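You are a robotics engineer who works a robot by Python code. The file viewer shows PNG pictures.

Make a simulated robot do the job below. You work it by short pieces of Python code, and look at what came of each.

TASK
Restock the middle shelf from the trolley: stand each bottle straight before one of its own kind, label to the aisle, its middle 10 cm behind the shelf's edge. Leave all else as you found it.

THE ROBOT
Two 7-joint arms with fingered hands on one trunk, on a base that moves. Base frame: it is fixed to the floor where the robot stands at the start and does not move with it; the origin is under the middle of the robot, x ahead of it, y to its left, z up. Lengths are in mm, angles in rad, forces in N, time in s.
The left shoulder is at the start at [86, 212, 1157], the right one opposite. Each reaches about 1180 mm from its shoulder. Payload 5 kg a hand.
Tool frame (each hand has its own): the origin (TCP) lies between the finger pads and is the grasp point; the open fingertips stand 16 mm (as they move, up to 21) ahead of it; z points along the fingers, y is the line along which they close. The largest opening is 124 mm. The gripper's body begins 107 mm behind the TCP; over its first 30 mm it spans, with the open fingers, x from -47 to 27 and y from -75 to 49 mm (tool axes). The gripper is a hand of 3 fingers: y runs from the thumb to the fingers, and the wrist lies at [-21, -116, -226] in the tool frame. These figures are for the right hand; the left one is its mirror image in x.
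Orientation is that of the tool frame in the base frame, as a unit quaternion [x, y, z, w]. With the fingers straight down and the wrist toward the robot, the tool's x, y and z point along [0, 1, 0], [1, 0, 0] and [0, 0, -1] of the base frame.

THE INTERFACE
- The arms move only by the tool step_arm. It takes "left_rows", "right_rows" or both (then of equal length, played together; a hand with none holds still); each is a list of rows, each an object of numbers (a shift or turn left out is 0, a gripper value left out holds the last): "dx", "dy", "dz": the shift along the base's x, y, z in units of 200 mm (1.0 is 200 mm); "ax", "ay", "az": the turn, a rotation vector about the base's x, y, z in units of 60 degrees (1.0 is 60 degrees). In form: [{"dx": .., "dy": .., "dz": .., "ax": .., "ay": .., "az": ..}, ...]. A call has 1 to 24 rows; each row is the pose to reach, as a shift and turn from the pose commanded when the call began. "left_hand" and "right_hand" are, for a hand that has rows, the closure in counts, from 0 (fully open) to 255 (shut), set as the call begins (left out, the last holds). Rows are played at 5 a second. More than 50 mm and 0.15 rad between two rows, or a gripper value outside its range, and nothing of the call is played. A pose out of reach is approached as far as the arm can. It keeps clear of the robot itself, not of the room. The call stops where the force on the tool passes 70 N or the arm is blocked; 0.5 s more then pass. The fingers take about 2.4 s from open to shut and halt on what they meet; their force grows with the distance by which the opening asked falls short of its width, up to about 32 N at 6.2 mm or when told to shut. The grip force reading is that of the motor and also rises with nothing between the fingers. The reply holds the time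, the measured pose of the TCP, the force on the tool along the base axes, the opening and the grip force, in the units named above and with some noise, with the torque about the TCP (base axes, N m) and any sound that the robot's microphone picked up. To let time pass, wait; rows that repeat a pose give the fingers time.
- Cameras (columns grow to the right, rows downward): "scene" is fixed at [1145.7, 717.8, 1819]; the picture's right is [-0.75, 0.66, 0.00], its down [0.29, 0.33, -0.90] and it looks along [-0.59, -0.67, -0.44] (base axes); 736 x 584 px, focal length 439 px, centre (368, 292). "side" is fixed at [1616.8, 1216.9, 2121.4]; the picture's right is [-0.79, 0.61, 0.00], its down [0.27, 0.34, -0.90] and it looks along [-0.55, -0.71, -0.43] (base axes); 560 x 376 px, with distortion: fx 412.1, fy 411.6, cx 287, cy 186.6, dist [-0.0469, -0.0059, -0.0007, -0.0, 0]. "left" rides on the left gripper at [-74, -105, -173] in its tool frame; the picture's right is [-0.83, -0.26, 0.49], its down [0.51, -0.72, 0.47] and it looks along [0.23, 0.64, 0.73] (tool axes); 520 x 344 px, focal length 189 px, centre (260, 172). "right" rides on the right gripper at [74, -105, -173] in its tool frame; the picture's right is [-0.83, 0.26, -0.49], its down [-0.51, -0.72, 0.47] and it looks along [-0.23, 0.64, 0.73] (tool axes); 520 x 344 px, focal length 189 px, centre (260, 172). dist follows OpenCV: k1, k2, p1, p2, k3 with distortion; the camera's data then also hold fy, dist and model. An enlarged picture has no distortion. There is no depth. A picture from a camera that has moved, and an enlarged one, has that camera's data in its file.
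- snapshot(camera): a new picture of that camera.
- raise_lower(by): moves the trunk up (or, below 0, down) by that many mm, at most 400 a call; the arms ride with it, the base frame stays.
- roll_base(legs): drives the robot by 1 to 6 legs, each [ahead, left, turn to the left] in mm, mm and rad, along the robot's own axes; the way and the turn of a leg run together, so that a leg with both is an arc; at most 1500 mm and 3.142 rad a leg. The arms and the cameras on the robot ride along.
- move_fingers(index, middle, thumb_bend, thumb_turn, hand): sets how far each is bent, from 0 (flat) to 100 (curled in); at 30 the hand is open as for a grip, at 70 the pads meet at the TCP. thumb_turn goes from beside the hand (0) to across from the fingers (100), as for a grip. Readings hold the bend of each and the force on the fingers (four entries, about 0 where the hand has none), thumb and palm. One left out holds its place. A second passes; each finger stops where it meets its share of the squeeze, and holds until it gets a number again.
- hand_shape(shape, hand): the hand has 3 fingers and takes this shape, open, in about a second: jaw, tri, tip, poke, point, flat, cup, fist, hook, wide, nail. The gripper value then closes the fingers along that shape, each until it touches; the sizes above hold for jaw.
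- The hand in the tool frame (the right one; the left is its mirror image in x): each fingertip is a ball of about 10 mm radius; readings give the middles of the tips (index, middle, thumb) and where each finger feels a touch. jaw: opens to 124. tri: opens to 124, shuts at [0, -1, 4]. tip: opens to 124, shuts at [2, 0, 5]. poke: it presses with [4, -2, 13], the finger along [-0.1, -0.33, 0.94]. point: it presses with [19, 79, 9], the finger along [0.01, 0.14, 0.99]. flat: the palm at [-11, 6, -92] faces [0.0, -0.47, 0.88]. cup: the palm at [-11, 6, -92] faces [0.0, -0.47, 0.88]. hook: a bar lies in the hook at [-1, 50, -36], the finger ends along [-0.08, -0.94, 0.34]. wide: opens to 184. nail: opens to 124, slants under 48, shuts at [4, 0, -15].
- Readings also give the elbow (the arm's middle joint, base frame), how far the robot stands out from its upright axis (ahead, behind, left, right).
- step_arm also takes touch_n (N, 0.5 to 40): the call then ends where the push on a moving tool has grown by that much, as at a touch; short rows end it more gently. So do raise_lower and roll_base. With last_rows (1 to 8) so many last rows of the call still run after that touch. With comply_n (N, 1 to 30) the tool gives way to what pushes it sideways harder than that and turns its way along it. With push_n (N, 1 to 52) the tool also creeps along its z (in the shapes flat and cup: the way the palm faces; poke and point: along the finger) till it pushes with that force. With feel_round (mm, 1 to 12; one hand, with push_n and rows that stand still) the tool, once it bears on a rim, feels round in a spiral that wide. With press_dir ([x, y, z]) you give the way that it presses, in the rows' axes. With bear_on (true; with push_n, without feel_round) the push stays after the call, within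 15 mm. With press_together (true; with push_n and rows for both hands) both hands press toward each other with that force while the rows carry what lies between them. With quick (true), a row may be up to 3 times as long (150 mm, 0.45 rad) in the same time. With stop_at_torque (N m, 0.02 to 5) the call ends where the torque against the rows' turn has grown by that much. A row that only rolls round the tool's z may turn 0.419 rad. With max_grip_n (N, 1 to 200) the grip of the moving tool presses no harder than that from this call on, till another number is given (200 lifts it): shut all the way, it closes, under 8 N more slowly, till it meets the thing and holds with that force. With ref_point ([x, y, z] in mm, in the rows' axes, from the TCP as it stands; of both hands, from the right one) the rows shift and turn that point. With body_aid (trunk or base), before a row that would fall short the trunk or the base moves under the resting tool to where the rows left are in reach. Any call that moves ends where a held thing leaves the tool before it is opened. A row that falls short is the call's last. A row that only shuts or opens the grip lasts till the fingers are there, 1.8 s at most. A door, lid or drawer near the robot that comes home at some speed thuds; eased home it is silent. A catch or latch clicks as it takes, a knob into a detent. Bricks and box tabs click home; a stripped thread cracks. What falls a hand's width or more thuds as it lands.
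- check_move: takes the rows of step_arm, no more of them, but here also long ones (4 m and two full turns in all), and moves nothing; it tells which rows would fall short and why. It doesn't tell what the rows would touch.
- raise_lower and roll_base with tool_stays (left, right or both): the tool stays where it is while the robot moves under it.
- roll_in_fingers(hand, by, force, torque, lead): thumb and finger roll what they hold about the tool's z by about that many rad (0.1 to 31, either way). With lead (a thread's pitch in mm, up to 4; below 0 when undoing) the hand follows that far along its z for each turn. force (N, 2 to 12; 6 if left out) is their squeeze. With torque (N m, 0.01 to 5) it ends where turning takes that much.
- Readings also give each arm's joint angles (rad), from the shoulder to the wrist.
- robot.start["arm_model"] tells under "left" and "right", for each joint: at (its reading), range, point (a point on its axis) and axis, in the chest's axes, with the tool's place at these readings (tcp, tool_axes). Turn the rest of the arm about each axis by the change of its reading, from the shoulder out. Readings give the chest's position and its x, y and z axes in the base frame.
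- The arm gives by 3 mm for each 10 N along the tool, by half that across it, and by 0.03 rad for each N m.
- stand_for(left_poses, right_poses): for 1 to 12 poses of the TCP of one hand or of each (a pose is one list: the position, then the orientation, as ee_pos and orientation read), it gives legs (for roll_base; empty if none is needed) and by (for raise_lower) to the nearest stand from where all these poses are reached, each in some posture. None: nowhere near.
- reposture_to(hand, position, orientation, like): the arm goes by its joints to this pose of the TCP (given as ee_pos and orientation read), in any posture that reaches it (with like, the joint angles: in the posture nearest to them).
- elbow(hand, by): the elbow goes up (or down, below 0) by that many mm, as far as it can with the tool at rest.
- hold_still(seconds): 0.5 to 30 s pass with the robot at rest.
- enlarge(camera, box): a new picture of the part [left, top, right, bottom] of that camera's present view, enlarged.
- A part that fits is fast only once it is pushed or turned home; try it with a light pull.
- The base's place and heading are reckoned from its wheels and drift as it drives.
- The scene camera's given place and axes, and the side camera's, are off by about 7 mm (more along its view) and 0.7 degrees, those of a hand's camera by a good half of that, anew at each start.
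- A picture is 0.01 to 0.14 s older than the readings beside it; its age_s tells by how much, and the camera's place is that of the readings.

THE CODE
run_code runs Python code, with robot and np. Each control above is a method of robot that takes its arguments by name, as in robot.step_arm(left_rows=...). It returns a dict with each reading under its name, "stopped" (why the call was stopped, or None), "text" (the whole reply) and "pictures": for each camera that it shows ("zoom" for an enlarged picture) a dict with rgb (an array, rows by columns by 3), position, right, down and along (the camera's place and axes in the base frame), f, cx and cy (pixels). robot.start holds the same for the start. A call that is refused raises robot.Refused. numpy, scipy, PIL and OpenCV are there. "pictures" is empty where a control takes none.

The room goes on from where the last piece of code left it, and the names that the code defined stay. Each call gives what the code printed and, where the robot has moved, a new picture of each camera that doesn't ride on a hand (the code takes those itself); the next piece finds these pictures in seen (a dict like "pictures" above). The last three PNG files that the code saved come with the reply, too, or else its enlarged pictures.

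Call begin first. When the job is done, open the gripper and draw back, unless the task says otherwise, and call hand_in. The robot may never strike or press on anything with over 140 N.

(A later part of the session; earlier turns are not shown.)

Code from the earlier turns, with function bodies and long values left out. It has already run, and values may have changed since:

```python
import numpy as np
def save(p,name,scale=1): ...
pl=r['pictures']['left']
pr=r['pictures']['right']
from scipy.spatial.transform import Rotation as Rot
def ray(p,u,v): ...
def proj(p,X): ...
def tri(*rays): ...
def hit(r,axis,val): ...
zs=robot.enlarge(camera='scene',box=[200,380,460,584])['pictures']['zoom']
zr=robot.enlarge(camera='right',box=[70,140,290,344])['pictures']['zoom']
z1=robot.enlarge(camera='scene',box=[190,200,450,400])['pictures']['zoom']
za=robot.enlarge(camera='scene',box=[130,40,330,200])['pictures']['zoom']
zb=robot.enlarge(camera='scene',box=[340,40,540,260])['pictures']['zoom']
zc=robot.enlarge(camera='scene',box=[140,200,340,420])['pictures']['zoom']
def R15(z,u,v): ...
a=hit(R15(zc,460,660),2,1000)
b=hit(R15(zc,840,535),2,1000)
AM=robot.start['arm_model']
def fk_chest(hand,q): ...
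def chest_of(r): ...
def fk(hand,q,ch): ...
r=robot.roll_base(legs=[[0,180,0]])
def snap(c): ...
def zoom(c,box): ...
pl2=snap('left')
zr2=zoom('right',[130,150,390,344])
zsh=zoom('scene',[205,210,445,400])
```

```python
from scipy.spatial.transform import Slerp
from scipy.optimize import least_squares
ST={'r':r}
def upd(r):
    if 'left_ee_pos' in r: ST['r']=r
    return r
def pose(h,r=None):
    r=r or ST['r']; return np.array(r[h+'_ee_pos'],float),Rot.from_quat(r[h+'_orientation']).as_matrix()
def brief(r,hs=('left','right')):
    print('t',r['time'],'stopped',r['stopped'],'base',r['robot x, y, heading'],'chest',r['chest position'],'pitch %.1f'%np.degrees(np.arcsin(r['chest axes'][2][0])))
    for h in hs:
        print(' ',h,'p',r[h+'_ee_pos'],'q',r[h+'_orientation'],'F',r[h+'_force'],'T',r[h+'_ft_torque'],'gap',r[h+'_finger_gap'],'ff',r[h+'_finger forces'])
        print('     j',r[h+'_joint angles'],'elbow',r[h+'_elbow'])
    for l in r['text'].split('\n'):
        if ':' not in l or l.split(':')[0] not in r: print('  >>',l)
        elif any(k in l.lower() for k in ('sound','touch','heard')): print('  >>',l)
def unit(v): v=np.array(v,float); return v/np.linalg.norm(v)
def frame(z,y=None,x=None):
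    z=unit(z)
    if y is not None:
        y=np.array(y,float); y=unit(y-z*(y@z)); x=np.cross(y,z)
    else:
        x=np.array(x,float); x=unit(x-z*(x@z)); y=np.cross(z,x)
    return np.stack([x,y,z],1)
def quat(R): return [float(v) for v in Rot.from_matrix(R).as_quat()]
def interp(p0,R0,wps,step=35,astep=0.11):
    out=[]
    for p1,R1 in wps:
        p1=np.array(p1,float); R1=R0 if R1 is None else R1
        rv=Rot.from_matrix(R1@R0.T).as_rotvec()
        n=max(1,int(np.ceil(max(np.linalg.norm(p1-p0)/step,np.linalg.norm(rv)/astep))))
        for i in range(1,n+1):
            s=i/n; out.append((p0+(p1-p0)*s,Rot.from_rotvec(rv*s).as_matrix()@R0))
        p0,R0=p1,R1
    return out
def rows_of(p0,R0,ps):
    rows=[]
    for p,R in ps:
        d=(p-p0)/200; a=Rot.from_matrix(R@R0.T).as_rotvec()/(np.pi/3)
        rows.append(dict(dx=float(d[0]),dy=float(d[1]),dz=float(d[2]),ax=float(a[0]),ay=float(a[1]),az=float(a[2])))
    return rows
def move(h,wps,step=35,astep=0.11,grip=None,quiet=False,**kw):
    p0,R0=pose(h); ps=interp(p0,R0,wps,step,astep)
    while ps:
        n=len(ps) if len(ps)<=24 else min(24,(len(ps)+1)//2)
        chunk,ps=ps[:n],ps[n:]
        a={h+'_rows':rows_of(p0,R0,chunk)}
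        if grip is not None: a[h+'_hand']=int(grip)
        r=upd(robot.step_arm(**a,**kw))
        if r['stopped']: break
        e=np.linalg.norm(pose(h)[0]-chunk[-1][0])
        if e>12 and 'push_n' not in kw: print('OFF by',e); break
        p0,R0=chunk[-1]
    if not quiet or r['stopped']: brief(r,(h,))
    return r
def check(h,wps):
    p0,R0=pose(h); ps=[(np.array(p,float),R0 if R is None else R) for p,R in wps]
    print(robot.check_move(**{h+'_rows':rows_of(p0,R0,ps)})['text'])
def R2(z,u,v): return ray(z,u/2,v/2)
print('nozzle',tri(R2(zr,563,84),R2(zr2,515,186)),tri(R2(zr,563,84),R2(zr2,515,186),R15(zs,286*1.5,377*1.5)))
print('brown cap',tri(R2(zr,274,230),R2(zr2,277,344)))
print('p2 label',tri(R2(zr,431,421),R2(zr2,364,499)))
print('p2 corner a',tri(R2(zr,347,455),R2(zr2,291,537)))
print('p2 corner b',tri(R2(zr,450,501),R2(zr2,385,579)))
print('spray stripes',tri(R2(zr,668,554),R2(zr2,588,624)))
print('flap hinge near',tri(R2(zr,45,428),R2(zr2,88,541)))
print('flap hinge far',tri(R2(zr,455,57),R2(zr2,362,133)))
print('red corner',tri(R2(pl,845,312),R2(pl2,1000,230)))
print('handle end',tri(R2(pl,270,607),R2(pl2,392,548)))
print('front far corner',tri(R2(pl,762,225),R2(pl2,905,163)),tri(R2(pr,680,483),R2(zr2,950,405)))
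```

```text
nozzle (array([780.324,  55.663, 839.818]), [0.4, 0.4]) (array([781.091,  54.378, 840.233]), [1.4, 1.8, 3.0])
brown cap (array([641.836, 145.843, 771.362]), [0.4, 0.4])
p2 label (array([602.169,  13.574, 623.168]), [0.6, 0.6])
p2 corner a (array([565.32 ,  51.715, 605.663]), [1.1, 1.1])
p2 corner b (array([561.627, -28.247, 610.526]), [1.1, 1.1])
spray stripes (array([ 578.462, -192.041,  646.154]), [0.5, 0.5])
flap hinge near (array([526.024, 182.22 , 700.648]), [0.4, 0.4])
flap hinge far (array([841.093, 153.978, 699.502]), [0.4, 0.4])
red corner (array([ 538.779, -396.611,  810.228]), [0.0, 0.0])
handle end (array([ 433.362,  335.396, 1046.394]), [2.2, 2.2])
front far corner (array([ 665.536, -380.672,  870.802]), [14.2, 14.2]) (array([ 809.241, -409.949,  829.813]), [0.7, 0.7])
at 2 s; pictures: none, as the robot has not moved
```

```python
LIM=np.array(AM['left']['range'])
def Rx(a): c,s=np.cos(a),np.sin(a); return np.array([[1,0,0],[0,c,-s],[0,s,c]])
def Ry(a): c,s=np.cos(a),np.sin(a); return np.array([[c,0,s],[0,1,0],[-s,0,c]])
def Rz(a): c,s=np.cos(a),np.sin(a); return np.array([[c,-s,0],[s,c,0],[0,0,1]])
RT0=np.array([[0,0.7986,-0.6018],[1,0,0],[0,-0.6018,-0.7986]])
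SG={'left':1,'right':-1}
E0=np.array([36,0,-478.4]); F0=np.array([-36,0,-441.6])
def T0(h): return np.array([-43.2,-21.2*SG[h],-249.75])
def fka(h,q,ch):
    s=SG[h]; c,C=ch; S=c+C@np.array([20,211.7*s,0])
    Rs=C@Ry(-q[0])@Rx(s*q[1])@Rz(s*q[2]); E=S+Rs@E0
    Re=Rs@Ry(-q[3]); W=E+Re@F0
    Rw=Re@Rz(s*q[4])@Ry(-q[5])@Rz(s*q[6])
    return dict(S=S,E=E,W=W,p=W+Rw@T0(h),R=Rw@RT0,Rs=Rs,Re=Re,Rw=Rw)
def wrap(a): return (a+np.pi)%(2*np.pi)-np.pi
def ik_all(h,p,R,ch,n=72,margin=0.03):
    s=SG[h]; c,C=ch; S=np.array([20,211.7*s,0])
    pc=C.T@(np.array(p,float)-c); Rw=C.T@R@RT0.T; W=pc-Rw@T0(h)-S; d=np.linalg.norm(W)
    l1,l2=np.linalg.norm(E0),np.linalg.norm(F0)
    cs=(d*d-l1*l1-l2*l2)/(2*l1*l2)
    if abs(cs)>1: return []
    q4=np.arccos(cs)+np.arctan2(36,478.4)+np.arctan2(36,441.6)
    w=E0+Ry(-q4)@F0; u=w/np.linalg.norm(w); U=W/d
    A=np.stack([u,[0,1,0],np.cross(u,[0,1,0])],1)
    b=unit(np.cross(U,[0,0,1.]) if abs(U[2])<0.99 else np.cross(U,[1.,0,0])); b2=np.cross(U,b)
    out=[]
    for ph in np.linspace(-np.pi,np.pi,n,endpoint=False):
        v=b*np.cos(ph)+b2*np.sin(ph); Rs=np.stack([U,v,np.cross(U,v)],1)@A.T
        bx=np.arcsin(np.clip(-Rs[1,2],-1,1)); ay=np.arctan2(Rs[0,2],Rs[2,2]); cz=np.arctan2(Rs[1,0],Rs[1,1])
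        M=(Rs@Ry(-q4)).T@Rw
        be=np.arccos(np.clip(M[2,2],-1,1)); al=np.arctan2(M[1,2],M[0,2]); ga=np.arctan2(M[2,1],-M[2,0])
        for (a1,a2,a3) in ((ay,bx,cz),(ay+np.pi,np.pi-bx,cz+np.pi)):
            for (b1,b2_,b3) in ((al,be,ga),(al+np.pi,-be,ga+np.pi)):
                q=wrap(np.array([-a1,s*a2,s*a3,q4,s*b1,-b2_,s*b3]))
                if np.all(q>=LIM[:,0]+margin) and np.all(q<=LIM[:,1]-margin): out.append(q)
    return out
for h in SG:
    k=fka(h,ST['r'][h+'_joint angles'],chest_of(ST['r'])); print(k['p'],k['E'],ST['r'][h+'_ee_pos'],ST['r'][h+'_elbow'])
    qs=ik_all(h,*pose(h),chest_of(ST['r'])); print(len(qs))
    for q in qs[::6]: k=fka(h,q,chest_of(ST['r'])); print(q,k['p'],k['E'])
print(robot.stand_for(left_poses=[[650,-100,640]+quat(frame([0,0,-1],y=[0,1,0]))]))
```

```text
[ 409.391  113.876 1181.648] [ 513.414  512.779 1335.146] [411.4, 113.8, 1181.2] [516.6, 513.2, 1334.8]
10
[ 2.55   0.348 -1.17   2.367  1.641 -1.95   1.991] [ 411.394  113.797 1181.183] [ 501.624  523.754 1354.327]
[ 2.791  0.417 -1.379  2.367  1.713 -1.702  1.963] [ 411.395  113.8   1181.184] [ 439.659  552.952 1436.709]
[ 638.642  125.439 1045.186] [ 477.262 -299.942 1095.324] [638.4, 125.5, 1044.8] [479.7, -296.9, 1097.8]
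44
[ 2.913  0.627 -2.155  2.226  1.331 -1.107  1.624] [ 638.39   125.483 1044.785] [ 387.766 -288.179 1425.387]
[-0.309  2.476  1.079  2.226  1.307 -1.186  1.601] [ 638.39   125.484 1044.785] [ 399.679 -302.27  1396.269]
[ 2.651  0.723 -1.858  2.226  1.255 -1.34   1.553] [ 638.39   125.486 1044.785] [ 421.981 -322.397 1334.287]
[-0.589  2.401  1.394  2.226  1.227 -1.417  1.526] [ 638.39   125.487 1044.785] [ 432.2   -328.279 1301.895]
[ 2.347  0.75  -1.521  2.226  1.166 -1.567  1.467] [ 638.39   125.489 1044.785] [ 450.387 -331.458 1235.54 ]
[-0.896  2.399  1.734  2.226  1.132 -1.641  1.434] [ 638.39   125.49  1044.786] [ 458.217 -328.73  1202.081]
[ 2.052  0.702 -1.191  2.226  1.055 -1.784  1.359] [ 638.39   125.493 1044.786] [ 471.049 -314.745 1135.873]
[ 1.881  0.632 -0.997  2.226  0.964 -1.921  1.27 ] [ 638.391  125.495 1044.787] [ 479.801 -289.775 1072.284]
{'stopped': None, 'text': 'legs: [[150.0, -75.0, 0.0]]\nby: 0.0', 'legs': [[150.0, -75.0, 0.0]], 'by': 0.0, 'pictures': {}}
at 2 s; pictures: scene, side
```

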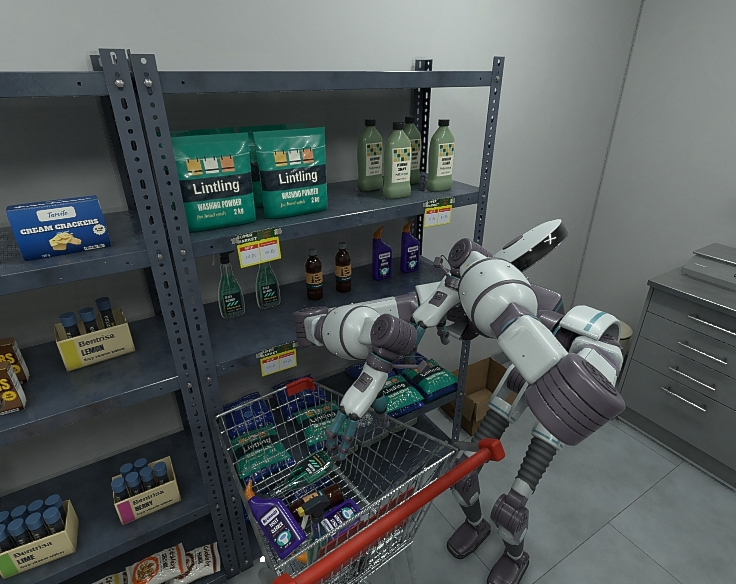

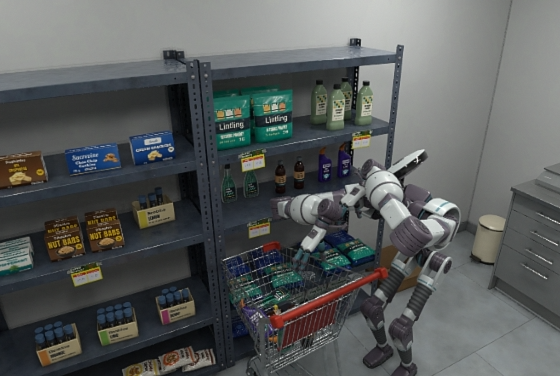

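```python
S1=seen['scene']
for n,u,v in [('cab corner',608,419),('cab right',735,492),('bin',600,380),('box',472,437),('box2',497,425),('wall corner',567,335),('wall',620,355),('post R',455,447),('foot',462,555),('foot2',497,583)]:
    print(n,hit(ray(S1,u,v),2,0))
print('chair',hit(R2(pr,390,250),2,450),hit(R2(pr,260,140),2,450))
p,R=pose('left')
R1=Rz(0.5)@Ry(-0.5)@R
check('left',[([420,400,1220],R),([500,700,1220],R1)])
```

```text
cab corner [-1226.372   163.523    -0.   ]
cab right [-1170.831   786.803    -0.   ]
bin [-1565.238   -28.693     0.   ]
box [-507.691 -278.651    0.   ]
box2 [-693.3   -240.234    0.   ]
wall corner [-1943.308  -444.335     0.   ]
wall [-1968.403   -59.848     0.   ]
post R [-377.82 -294.97    0.  ]
foot [ 76.298 104.232   0.   ]
foot2 [ 63.155 267.614   0.   ]
chair [1252.338  197.879  450.   ] [1336.398  599.46   450.   ]
left hand would fall short: row 1, 2 (row 1: the arm would meet the robot's body; short by 284.0 mm and 0.0 rad; another posture of the arm reaches the last pose; with body_aid the robot looks for a place from which the rows are in reach)
left fingertips at the last pose, as now bent (base frame): [[559.0, 724.0, 1251.0], [548.0, 746.0, 1250.0], [444.0, 671.0, 1184.0]]
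at 2 s; pictures: scene, side
```

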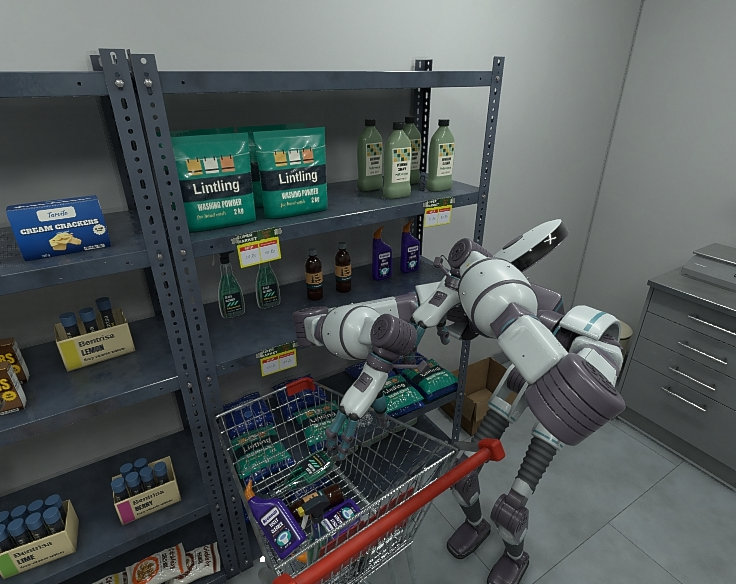

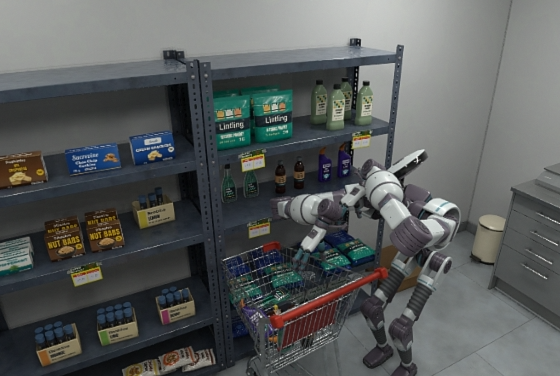

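```python
from scipy.spatial import cKDTree
def quad(a,b,c,d,s=12):
    a,b,c,d=[np.array(v,float) for v in (a,b,c,d)]
    n=int(max(np.linalg.norm(b-a),np.linalg.norm(c-d))/s)+2; m=int(max(np.linalg.norm(d-a),np.linalg.norm(c-b))/s)+2
    U,V=np.meshgrid(np.linspace(0,1,n),np.linspace(0,1,m)); U=U.reshape(-1,1);V=V.reshape(-1,1)
    return (1-V)*((1-U)*a+U*b)+V*((1-U)*d+U*c)
def seg(a,b,r=0,s=8):
    a,b=np.array(a,float),np.array(b,float); n=int(np.linalg.norm(b-a)/s)+2; P=a+np.linspace(0,1,n)[:,None]*(b-a)
    if r==0: return P
    F=frame(b-a,y=[0.3,0.5,0.81]); k=max(6,int(2*np.pi*r/s))
    return np.concatenate([P+r*(np.cos(t)*F[:,0]+np.sin(t)*F[:,1]) for t in np.linspace(0,2*np.pi,k,endpoint=False)]+[P])
SH=dict(o=np.array([621.,-420,0]),ang=np.radians(-8.5),z=1000.,uL=145,uR=-985)
def shp(u,n,z):
    a=SH['ang']; return SH['o']+u*np.array([np.cos(a),np.sin(a),0])+n*np.array([-np.sin(a),np.cos(a),0])+np.array([0,0,z])
def shc(p):
    a=SH['ang']; d=np.array(p,float)-SH['o']; return np.array([d@[np.cos(a),np.sin(a),0],d@[-np.sin(a),np.cos(a),0],d[2]])
TR=dict(rim=[[485,-380,815],[815,-412,820],[915,205,975],[455,245,975]],flo=[[515,-325,600],[810,-350,600],[850,155,585],[515,185,585]],handle=[[433,335,1046],[965,288,1046]])
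OBJ={}
def build():
    global ENV
    P={}; z0=SH['z']; L=[]
    for z in (z0-800,z0-400,z0,z0+400,z0+820):
        for dz in (0,-40):
            L.append(quad(shp(SH['uR']-40,0,z+dz),shp(1300,0,z+dz),shp(1300,-400,z+dz),shp(SH['uR']-40,-400,z+dz),20))
        L.append(quad(shp(SH['uR']-40,0,z),shp(1300,0,z),shp(1300,0,z-40),shp(SH['uR']-40,0,z-40),10))
    for u0,u1 in ((SH['uL'],SH['uL']+100),(SH['uR']-45,SH['uR'])):
        L.append(quad(shp(u0,3,0),shp(u1,3,0),shp(u1,3,1850),shp(u0,3,1850)))
    for u0,u1 in SH.get('tags',((-115,20),(-905,-770))):
        L.append(quad(shp(u0,5,z0+400),shp(u1,5,z0+400),shp(u1,5,z0+300),shp(u0,5,z0+300)))
    P['shelf']=np.concatenate(L)
    r_,f_=TR['rim'],TR['flo']; L=[quad(*f_)]
    for i in range(4): L.append(quad(r_[i],r_[(i+1)%4],f_[(i+1)%4],f_[i],10))
    L+=[seg(*TR['handle'],r=22),seg(r_[3],TR['handle'][0],r=10),seg(r_[2],TR['handle'][1],r=10)]
    P['trolley']=np.concatenate(L)
    P['floor']=quad([-900,-500,0],[1200,-500,0],[1200,1400,0],[-900,1400,0],50)
    P.update(OBJ)
    ENV={k:cKDTree(v) for k,v in P.items()}
build()
def hand_spheres(h,gap=124):
    s=-SG[h]; g=gap/2
    L=[[-21,-116,-226,62],[-21,-90,-190,48],[-15,-60,-155,42],[-12,-30,-130,40],[-8,0,-108,38],[-5,25,-88,34],
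       [74,-105,-173,24],[40,-95,-180,12],
       [0,-(g+10),3,12],[0,-(g+10),-22,15],[0,-(g+6),-50,19],[-3,-62,-85,24],[-8,-55,-115,28]]
    for x in (9,-16): L+=[[x,g+9,4,11],[x,g+13,-20,14],[x,max(g+5,50),-45,15],[x,50,-68,16]]
    L=np.array(L,float); L[:,0]*=s; return L
def arm_spheres(h,q,ch,gap=124,held=None):
    k=fka(h,q,ch); S,E,W=k['S'],k['E'],k['W']; L=[]
    for t in np.linspace(0.1,0.9,7): L.append([*(S+t*(E-S)),62])
    L.append([*E,85])
    for t,r in zip(np.linspace(0.15,0.85,6),(60,62,72,74,70,58)): L.append([*(E+t*(W-E)),r])
    H=hand_spheres(h,gap)
    if held is not None: H=np.vstack([H,held])
    H=np.c_[H[:,:3]@k['R'].T+k['p'],H[:,3]]
    return np.vstack([L,H]),k
def body_spheres(ch):
    c,C=ch; L=[[0,0,0,140],[0,70,-30,110],[0,-70,-30,110],[0,0,-130,130],[-10,0,-260,120],[-10,0,-380,140],[30,0,200,120],[60,0,290,110]]
    L=np.array(L,float); return np.c_[L[:,:3]@C.T+c,L[:,3]]
def sdist(A,B): return (np.linalg.norm(A[:,None,:3]-B[None,:,:3],axis=2)-A[:,None,3]-B[None,:,3])
def clear(h,q,ch,gap=124,held=None,other=None,skip=(),part=slice(None)):
    A,k=arm_spheres(h,q,ch,gap,held); res={}
    idx=np.arange(len(A))[part]; B=A[part]
    for n,t in ENV.items():
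        if n in skip: continue
        d=t.query(B[:,:3])[0]-B[:,3]; i=d.argmin(); res[n]=(round(float(d[i])),int(idx[i]))
    d=sdist(A[4:],body_spheres(ch)).min(1); res['body']=(round(float(d.min())),int(d.argmin()+4))
    if other is not None:
        d=sdist(A,other).min(1); res['other']=(round(float(d.min())),int(d.argmin()))
    return res
def cur(h): return np.array(ST['r'][h+'_joint angles'])
def CH(): return chest_of(ST['r'])
def oth(h):
    o='left' if h=='right' else 'right'; return arm_spheres(o,cur(o),CH())[0]
def path_clear(h,qs,ch=None,**kw):
    ch=ch or CH(); best={}
    for j,q in enumerate(qs):
        for n,(d,i) in clear(h,q,ch,**kw).items():
            if n not in best or d<best[n][0]: best[n]=(d,i,j)
    return best
def jpath(h,qs,ch=None,step=35,astep=0.11):
    ch=ch or CH(); out=[np.array(qs[0],float)]
    for a,b in zip(qs[:-1],qs[1:]):
        a,b=np.array(a,float),np.array(b,float); kl=fka(h,a,ch); prev=a
        for s in np.linspace(0,1,301)[1:]:
            q=a+(b-a)*s; k=fka(h,q,ch)
            if np.linalg.norm(k['p']-kl['p'])>step*0.92 or Rot.from_matrix(k['R']@kl['R'].T).magnitude()>astep*0.92 or np.abs(q-prev).max()>0.13 or s==1:
                out.append(q); kl=k; prev=q
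    return out
qpark=np.array([0.9,0.9,0.0,2.1,1.2,-0.6,1.8])
k=fka('left',qpark,CH()); print(k['E'],k['W'],k['p'])
qs=jpath('left',[cur('left'),qpark]); print(len(qs),path_clear('left',qs,other=oth('left')))
for q in qs[::3]: k=fka('left',q,CH()); print(k['E'],k['W'],k['p'],clear('left',q,CH(),other=oth('left')))
```

```text
[215.665 766.912 887.922] [ 554.362  616.287 1130.598] [ 749.476  457.249 1167.014]
26 {'shelf': (384, 20, 0), 'trolley': (93, 32, 19), 'floor': (803, 7, 23), 'body': (-115, 14, 0), 'other': (-77, 19, 7)}
[ 513.414  512.779 1335.146] [ 293.595  134.891 1407.124] [ 409.391  113.876 1181.648] {'shelf': (384, 20), 'trolley': (188, 3), 'floor': (1113, 0), 'body': (-115, 14), 'other': (-13, 29)}
[ 527.979  544.027 1259.49 ] [ 344.957  171.257 1413.892] [ 422.708   84.406 1187.829] {'shelf': (415, 20), 'trolley': (160, 4), 'floor': (1105, 0), 'body': (-93, 14), 'other': (-35, 19)}
[ 526.788  576.842 1179.345] [ 402.096  217.485 1406.512] [ 451.314   69.041 1205.921] {'shelf': (452, 27), 'trolley': (143, 4), 'floor': (1094, 7), 'body': (-36, 14), 'other': (-70, 19)}
[ 506.822  611.789 1096.933] [ 461.063  275.261 1381.437] [ 500.571   76.302 1227.978] {'shelf': (456, 27), 'trolley': (126, 10), 'floor': (1012, 7), 'body': (38, 14), 'other': (-50, 19)}
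[ 465.82   648.319 1018.623] [ 514.013  344.35  1337.319] [ 568.771  114.93  1242.124] {'shelf': (503, 27), 'trolley': (116, 11), 'floor': (934, 7), 'body': (122, 14), 'other': (-45, 22)}
[407.098 684.037 954.827] [ 550.835  419.595 1279.939] [ 641.455  185.608 1238.339] {'shelf': (579, 22), 'trolley': (126, 12), 'floor': (870, 7), 'body': (200, 22), 'other': (23, 22)}
[345.896 713.721 915.39 ] [ 566.365  487.1   1225.755] [ 695.7    268.167 1220.121] {'shelf': (661, 22), 'trolley': (101, 33), 'floor': (831, 7), 'body': (250, 4), 'other': (79, 22)}
[282.307 740.713 893.451] [ 566.786  551.636 1175.611] [ 731.93   359.123 1194.465] {'shelf': (710, 0), 'trolley': (98, 31), 'floor': (809, 7), 'body': (252, 4), 'other': (158, 22)}
[217.372 766.255 887.843] [ 554.822  614.649 1131.644] [ 749.279  454.721 1167.671] {'shelf': (712, 0), 'trolley': (145, 22), 'floor': (803, 7), 'body': (254, 4), 'other': (239, 22)}
at 2 s; pictures: none, as the robot has not moved
```

```python
hp=hit(ray(S1,532,243),1,180); c,C=CH(); print(hp,C.T@(hp-c)); hp=hit(ray(S1,556,228),1,200);print(hp,C.T@(hp-c));hp=hit(ray(S1,500,265),1,180);print(hp,C.T@(hp-c))
p,R=pose('left'); S=fka('left',cur('left'),CH())['S']
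wps=[]
for a in np.linspace(0,1.3,14)[1:]:
    Q=Rz(a); wps.append((S+Q@(p-S)+np.array([0,0,0]),Q@R))
check('left',wps)
print([w[0] for w in wps])
```

```text
[  93.096  180.    1418.696] [-113.736   -0.064  225.292]
[  14.538  200.    1448.007] [-195.718   19.931  207.698]
[ 235.762  180.    1395.318] [ 19.085  -0.028 282.372]
left hand would fall short: row 10, 11, 12, 13 (row 10: joint 1, 6 at its end (1 is at the shoulder); short by 45.0 mm and 0.105 rad; another posture of the arm reaches the last pose; with body_aid the robot looks for a place from which the rows are in reach)
left fingertips at the last pose, as now bent (base frame): [[466.0, 699.0, 1177.0], [442.0, 706.0, 1176.0], [419.0, 564.0, 1179.0]]
[array([ 437.541,  147.811, 1181.2  ]), array([ 460.157,  184.263, 1181.2  ]), array([ 479.02 ,  222.789, 1181.2  ]), array([ 493.943,  263.007, 1181.2  ]), array([ 504.776,  304.514, 1181.2  ]), array([ 511.411,  346.894, 1181.2  ]), array([ 513.783,  389.726, 1181.2  ]), array([ 511.866,  432.58 , 1181.2  ]), array([ 505.681,  475.028, 1181.2  ]), array([ 495.288,  516.647, 1181.2  ]), array([ 480.793,  557.021, 1181.2  ]), array([ 462.34 ,  595.746, 1181.2  ]), array([ 440.112,  632.435, 1181.2  ])]
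at 2 s; pictures: scene, side
```

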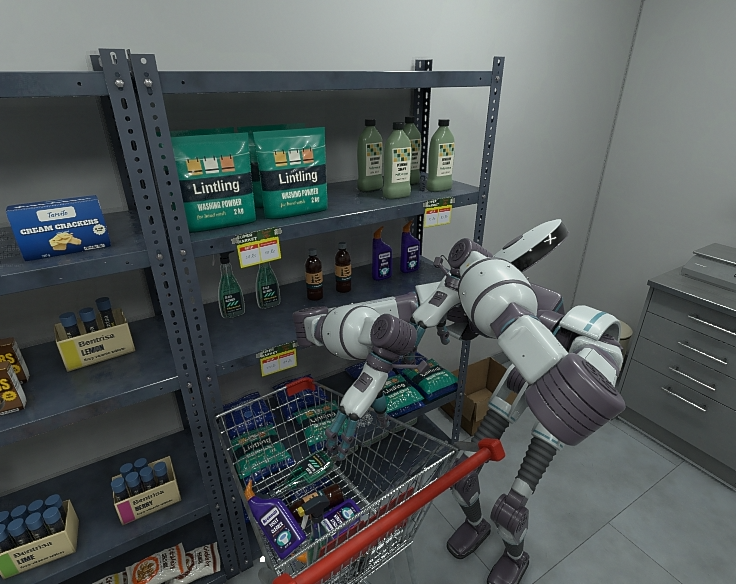

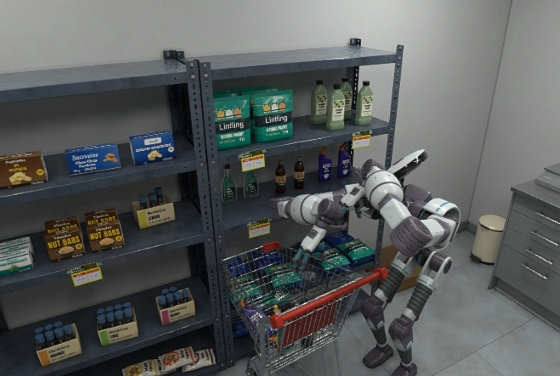

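```python
def body_spheres(ch):
    c,C=ch; L=[[0,0,0,125],[0,70,-30,100],[0,-70,-30,100],[0,0,-130,120],[-10,0,-260,120],[-10,0,-380,140],[-100,0,220,115],[-20,0,260,65],[-40,0,130,70]]
    L=np.array(L,float); return np.c_[L[:,:3]@C.T+c,L[:,3]]
r=move('left',wps[:7],step=45,astep=0.12)
qpark=np.array([0.9,1.0,0.3,2.2,1.2,-0.6,1.8])
qs=jpath('left',[cur('left'),qpark]); print(len(qs),path_clear('left',qs,other=oth('left')))
for q in qs[::3]: k=fka('left',q,CH()); print(k['E'],k['W'],k['p'])
```

```text
t 3.7 stopped stopped in row 5 (right hand): the force on the tool passed its limit at 79 N (the readings are from after the stop) (hand on the other arm); the commanded pose is now the measured one base [2.0, 180.9, -0.006] chest [69.8, 177.3, 1167.1] pitch 32.7
  left p [480.6, 233.7, 1181.6] q [0.607, 0.793, 0.042, 0.004] F [-3.0, -3.2, 1.2] T [0.19, -0.13, 0.01] gap 123.0 ff [0.0, 0.1, 0.1, 0.1, 0.0, 0.0]
     j [2.728, 0.642, -1.414, 2.398, 1.62, -1.899, 1.936] elbow [417.9, 652.6, 1384.2]
  >> left_touch: [-, [21.2, 93.1, -50.9], -]
24 {'shelf': (479, 20, 0), 'trolley': (118, 31, 0), 'floor': (849, 7, 23), 'body': (35, 14, 0), 'other': (-71, 19, 8)}
[ 421.129  645.792 1386.212] [ 352.05   208.378 1400.519] [ 482.127  232.03  1183.222]
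[ 447.472  663.51  1314.595] [ 375.815  236.373 1408.011] [ 489.392  182.945 1186.779]
[ 457.791  682.747 1236.812] [ 406.383  277.709 1408.89 ] [ 503.771  152.414 1210.109]
[ 448.991  703.826 1155.095] [ 441.022  333.827 1398.712] [ 532.332  150.836 1247.475]
[ 418.285  726.368 1075.741] [ 473.107  403.845 1374.555] [ 575.852  188.161 1287.273]
[ 366.655  749.267 1008.056] [ 493.6    482.899 1338.591] [ 623.973  265.615 1316.582]
[307.485 768.978 964.136] [ 496.779  555.142 1302.907] [ 656.827  359.329 1330.044]
[243.891 786.805 939.428] [ 485.661  621.865 1272.097] [ 670.168  458.906 1336.106]
at 4 s; hardest force stop 79 N; pictures: scene, side
```

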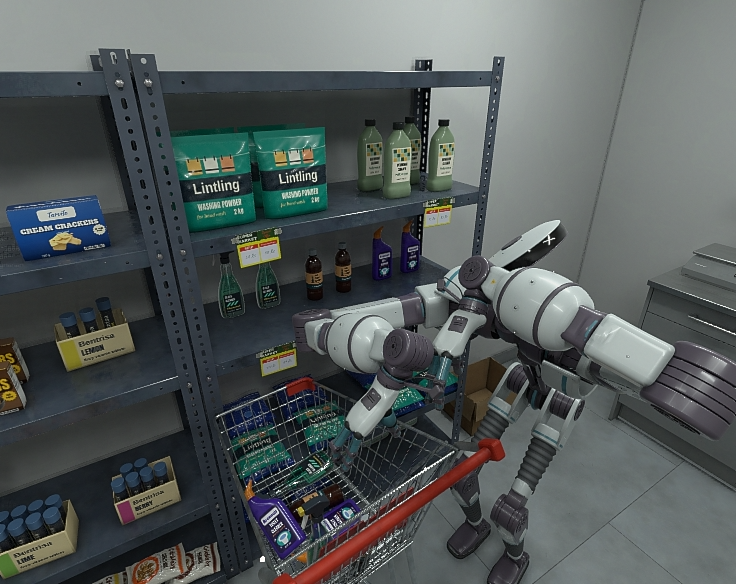

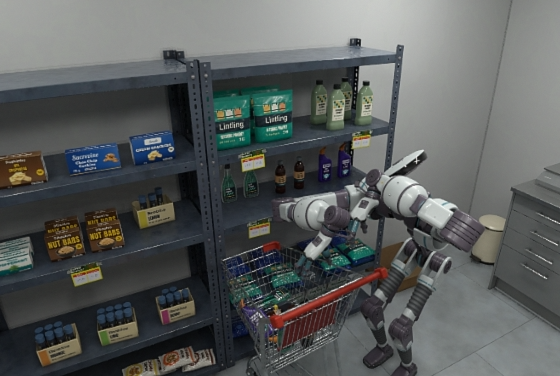

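```python
r=upd(robot.hold_still(seconds=0.5)); brief(r)
A=arm_spheres('left',cur('left'),CH())[0]; B=oth('left'); D=sdist(A,B)
for i,j in zip(*np.where(D<15)): print(i,j,D[i,j],A[i],B[j])
z=zoom('scene',[340,260,520,440]); save(z,'a.png',1.5); save(snap('right'),'b.png',2); save(snap('left'),'c.png',2)
```

```text
t 4.2 stopped None base [-2.1, 182.6, -0.003] chest [68.9, 182.5, 1165.6] pitch 32.7
  left p [481.4, 236.0, 1183.2] q [0.603, 0.797, 0.041, 0.007] F [-6.2, -1.0, 1.3] T [0.15, -0.44, 0.07] gap 123.0 ff [0.1, 0.1, 0.0, 0.0, 0.0, 0.1]
     j [2.73, 0.642, -1.412, 2.398, 1.623, -1.899, 1.946] elbow [416.3, 653.4, 1383.8]
  right p [650.1, 164.7, 1051.1] q [0.753, 0.652, -0.083, 0.011] F [5.9, 2.2, -0.4] T [-0.49, 0.97, -0.85] gap 124.0 ff [0.1, 0.0, 0.1, 0.0, 0.0, 0.0]
     j [2.061, 0.489, -1.18, 2.058, -2.068, 2.053, -1.721] elbow [523.6, -223.3, 1133.1]
  >> left_touch: [-, [17.7, 88.5, -49.6], -]
18 14 -0.7637168705255419 [ 471.858  239.358 1291.      38.   ] [ 557.958  190.19  1286.882   62.   ]
19 14 -13.970437343702201 [ 497.887  244.236 1272.764   34.   ] [ 557.958  190.19  1286.882   62.   ]
28 20 -0.9060813031827593 [ 553.793  247.784 1208.103   14.   ] [ 575.583  275.173 1220.391   24.   ]
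28 21 10.712438303395324 [ 553.793  247.784 1208.103   14.   ] [ 581.654  241.208 1231.088   12.   ]
29 14 0.9156790429890549 [ 544.608  244.311 1232.444   15.   ] [ 557.958  190.19  1286.882   62.   ]
29 15 10.425256166801589 [ 544.608  244.311 1232.444   15.   ] [ 579.519  181.865 1248.966   48.   ]
29 20 6.356771149009013 [ 544.608  244.311 1232.444   15.   ] [ 575.583  275.173 1220.391   24.   ]
29 21 10.200727315065059 [ 544.608  244.311 1232.444   15.   ] [ 581.654  241.208 1231.088   12.   ]
30 14 -11.866155278684033 [ 526.897  238.532 1254.142   16.   ] [ 557.958  190.19  1286.882   62.   ]
30 15 13.505162646163427 [ 526.897  238.532 1254.142   16.   ] [ 579.519  181.865 1248.966   48.   ]
31 20 12.303010122754635 [ 544.617  272.037 1184.77    11.   ] [ 575.583  275.173 1220.391   24.   ]
32 20 -7.060939928350827 [ 547.02   271.833 1208.98    14.   ] [ 575.583  275.173 1220.391   24.   ]
33 20 1.479097946622133 [ 537.835  268.359 1233.321   15.   ] [ 575.583  275.173 1220.391   24.   ]
34 14 9.676564930446872 [ 520.123  262.58  1255.019   16.   ] [ 557.958  190.19  1286.882   62.   ]
at 4 s; pictures: scene, side, a.png, b.png, c.png
```

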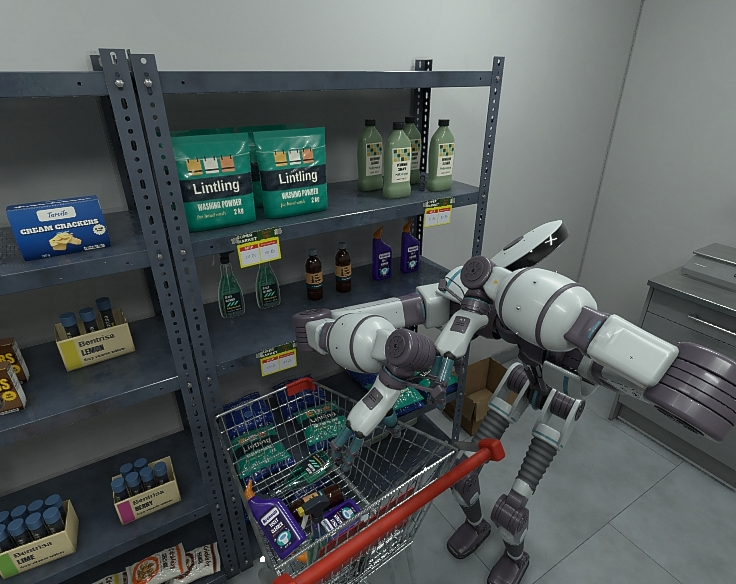

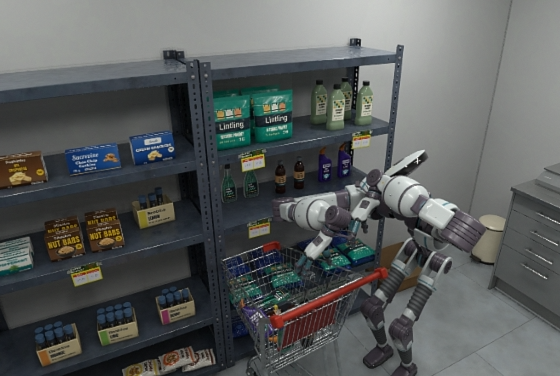

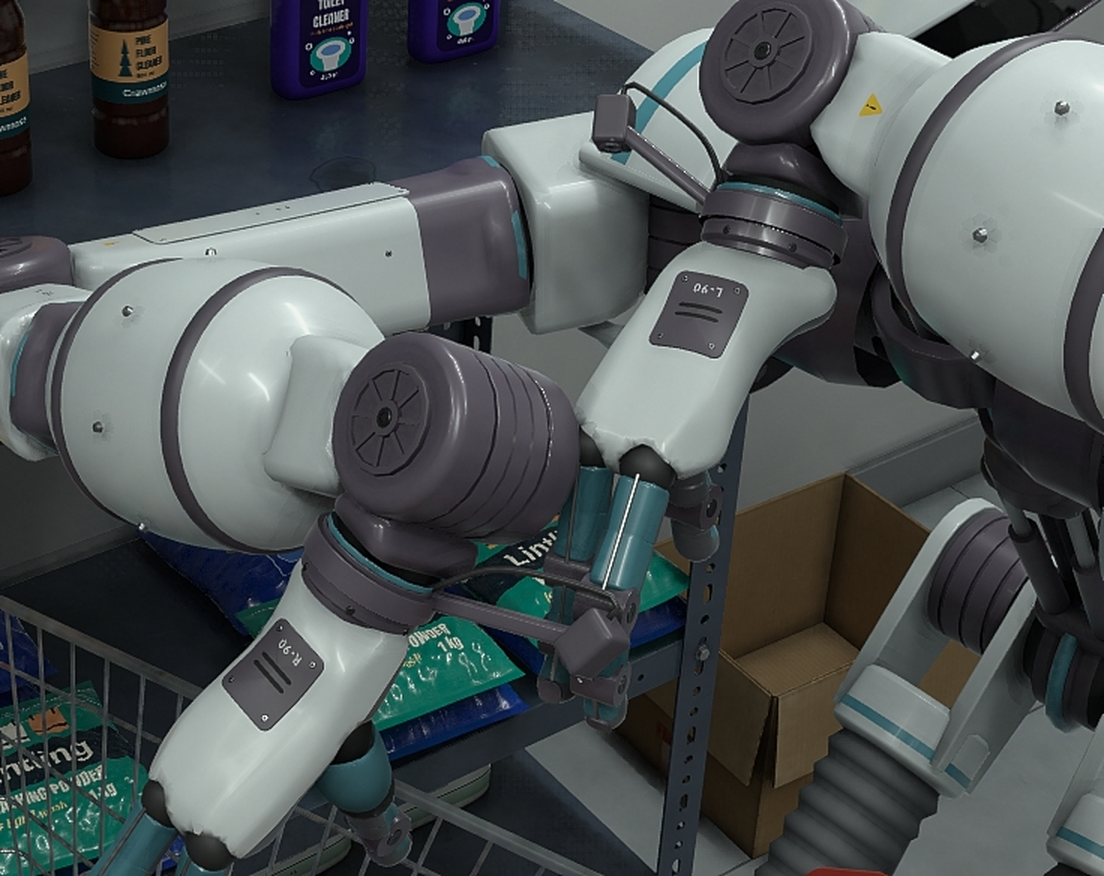

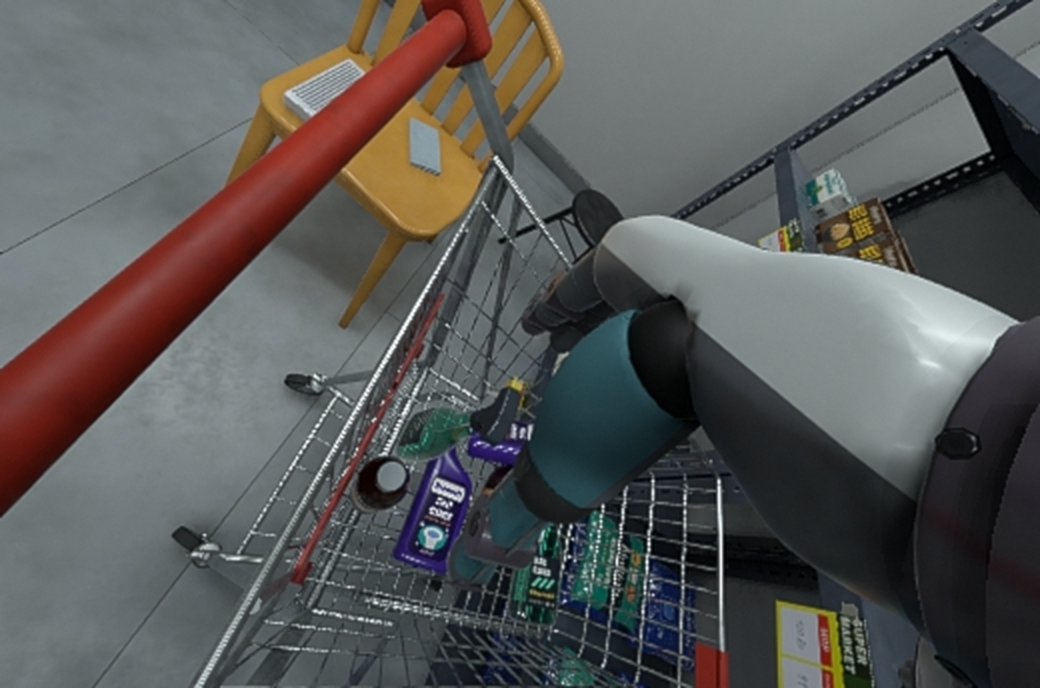

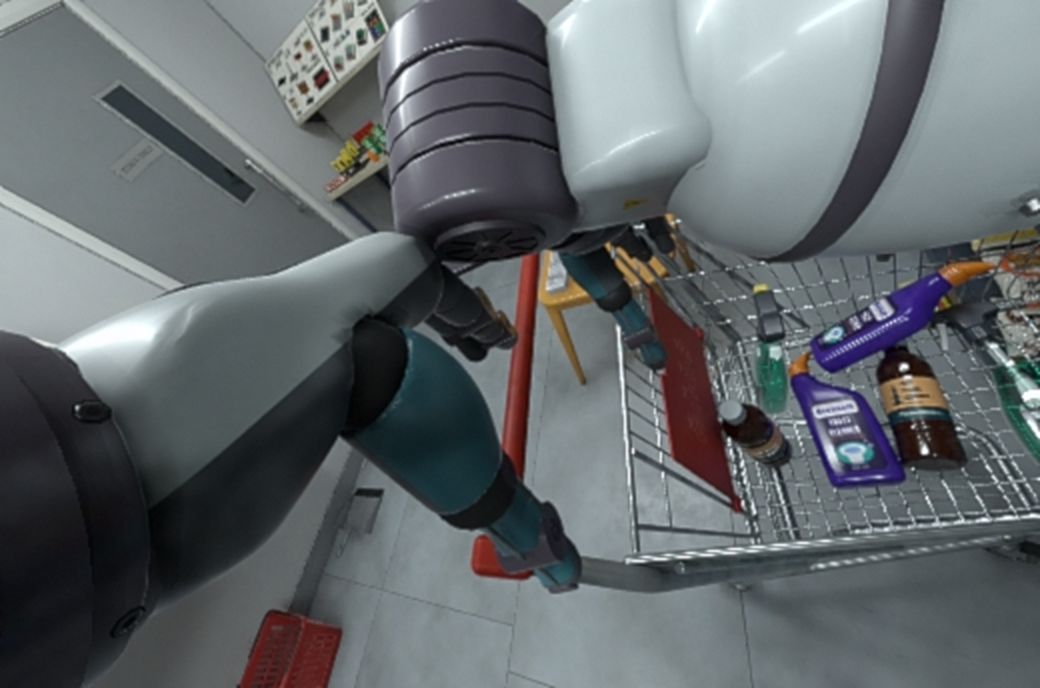

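```python
def jac(h,q,ch):
    k=fka(h,q,ch); s=SG[h]; C=ch[1]
    R1=C@Ry(-q[0]); R2_=R1@Rx(s*q[1]); R5=k['Re']@Rz(s*q[4])
    ax=[C@[0,-1,0],R1@[s,0,0],R2_@[0,0,s],k['Rs']@[0,-1,0],k['Re']@[0,0,s],R5@[0,-1,0],k['Rw']@[0,0,s]]
    pt=[k['S']]*3+[k['E']]+[k['W']]*3
    J=np.array([np.r_[np.cross(a,k['p']-p)/300,a] for a,p in zip(ax,pt)]).T
    return k,J
def ik_near(h,p,R,q,ch,it=40):
    q=np.array(q,float)
    for _ in range(it):
        k,J=jac(h,q,ch); e=np.r_[(p-k['p'])/300,Rot.from_matrix(R@k['R'].T).as_rotvec()]
        if np.linalg.norm(e)<1e-3: break
        w=np.ones(7)
        for _2 in range(3):
            Jw=J*w; dq=w*(Jw.T@np.linalg.solve(Jw@Jw.T+1e-3*np.eye(6),e))
            bad=((q+dq<LIM[:,0])&(dq<0))|((q+dq>LIM[:,1])&(dq>0))
            if not (bad&(w>0.5)).any(): break
            w[bad]=0.01
        m=np.abs(dq).max(); q=np.clip(q+dq*min(1,0.2/(m+1e-9)),LIM[:,0],LIM[:,1])
    return q,float(np.linalg.norm(e))
def predict(h,ps,q=None,ch=None):
    q=cur(h) if q is None else q; ch=ch or CH(); qs=[];es=[]
    for p,R in ps: q,e=ik_near(h,p,R,q,ch); qs.append(q); es.append(e)
    return qs,max(es)
HELD={'left':None,'right':None}; GAP={'left':124,'right':124}
def oth(h):
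    o='left' if h=='right' else 'right'; return arm_spheres(o,cur(o),CH(),GAP[o],HELD[o])[0]
def smove(h,wps,mind=25,ok=None,dry=False,step=35,astep=0.11,**kw):
    p0,R0=pose(h); ps=interp(p0,R0,wps,step,astep); qs,e=predict(h,ps)
    pc=path_clear(h,qs,gap=GAP[h],held=HELD[h],other=oth(h))
    print('pred err %.3f'%e,'q',qs[-1],'E',fka(h,qs[-1],CH())['E'].round(),pc)
    ok=ok or {}
    bad=[n for n,(d,i,j) in pc.items() if d<ok.get(n,mind)]
    if e>0.02: bad.append('reach')
    if dry: print('dry',bad); return
    if bad: raise RuntimeError('refused '+str(bad))
    return move(h,wps,step=step,astep=astep,**kw)
p,R=pose('right')
r=smove('right',[(p+[45,-15,0],R),(p+[90,-60,10],R)],step=15,ok={'other':-15})
print(clear('left',cur('left'),CH(),other=oth('left'))); brief(r,('left',))
```

```text
pred err 0.001 q [ 2.109  0.584 -1.222  1.881 -2.093  1.892 -1.935] E [ 504. -265. 1154.] {'shelf': (113, 7, 8), 'trolley': (78, 27, 0), 'floor': (1028, 27, 3), 'body': (248, 4, 0), 'other': (-3, 14, 0)}
t 6.7 stopped None base [-2.1, 182.5, -0.003] chest [68.1, 183.0, 1163.1] pitch 32.8
  right p [740.4, 105.0, 1061.3] q [0.746, 0.662, -0.069, 0.015] F [-0.3, 0.7, -0.1] T [0.0, 0.01, -0.03] gap 124.0 ff [0.0, 0.1, 0.0, 0.1, 0.0, 0.0]
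     j [2.279, 0.634, -1.424, 1.901, -1.986, 1.731, -1.871] elbow [489.0, -285.5, 1209.5]
{'shelf': (487, 20), 'trolley': (115, 31), 'floor': (1113, 0), 'body': (36, 14), 'other': (77, 28)}
t 6.7 stopped None base [-2.1, 182.5, -0.003] chest [68.1, 183.0, 1163.1] pitch 32.8
  left p [481.1, 237.3, 1183.5] q [0.605, 0.796, 0.035, 0.005] F [-0.1, -0.9, -0.9] T [0.0, -0.02, 0.03] gap 122.4 ff [0.1, 0.0, 0.1, 0.0, 0.0, 0.0]
     j [2.731, 0.646, -1.405, 2.389, 1.634, -1.899, 1.936] elbow [417.7, 654.0, 1382.8]
at 7 s; pictures: scene, side
```

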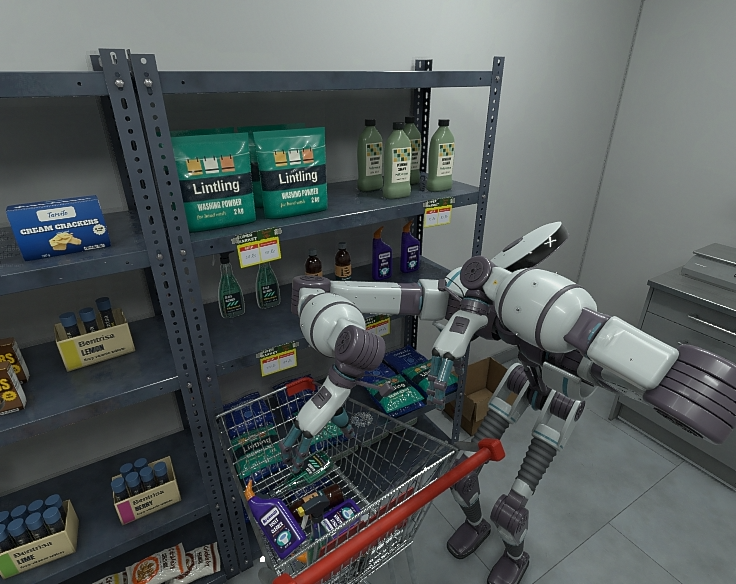

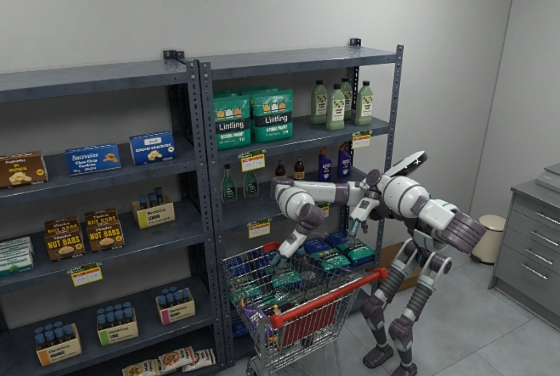

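```python
prA=snap('right'); zrA=zoom('right',[120,150,380,344]); plA=snap('left'); zlA=zoom('left',[300,90,520,290])
p,R=pose('left')
Rp=frame([0.6,0.3,-0.74],y=[0.6,0.6,0.6])
wps=[([470,330,1200],Rz(0.15)@R),([520,520,1230],Rz(0.4)@Ry(-0.25)@R),([600,780,1230],Rz(0.6)@Ry(-0.6)@R)]
smove('left',wps,dry=True); check('left',wps)
save(zrA,'a.png',2); save(zlA,'b.png',2)
```

```text
pred err 0.000 q [ 2.854  1.617 -1.773  2.274  0.594 -1.648  1.304] E [ 100.  874. 1155.] {'shelf': (512, 20, 0), 'trolley': (112, 31, 0), 'floor': (1070, 7, 16), 'body': (41, 14, 0), 'other': (93, 28, 0)}
dry []
every row is in reach
left fingertips at the last pose, as now bent (base frame): [[641.0, 820.0, 1265.0], [624.0, 839.0, 1267.0], [566.0, 734.0, 1185.0]]
at 7 s; pictures: scene, side, a.png, b.png
```

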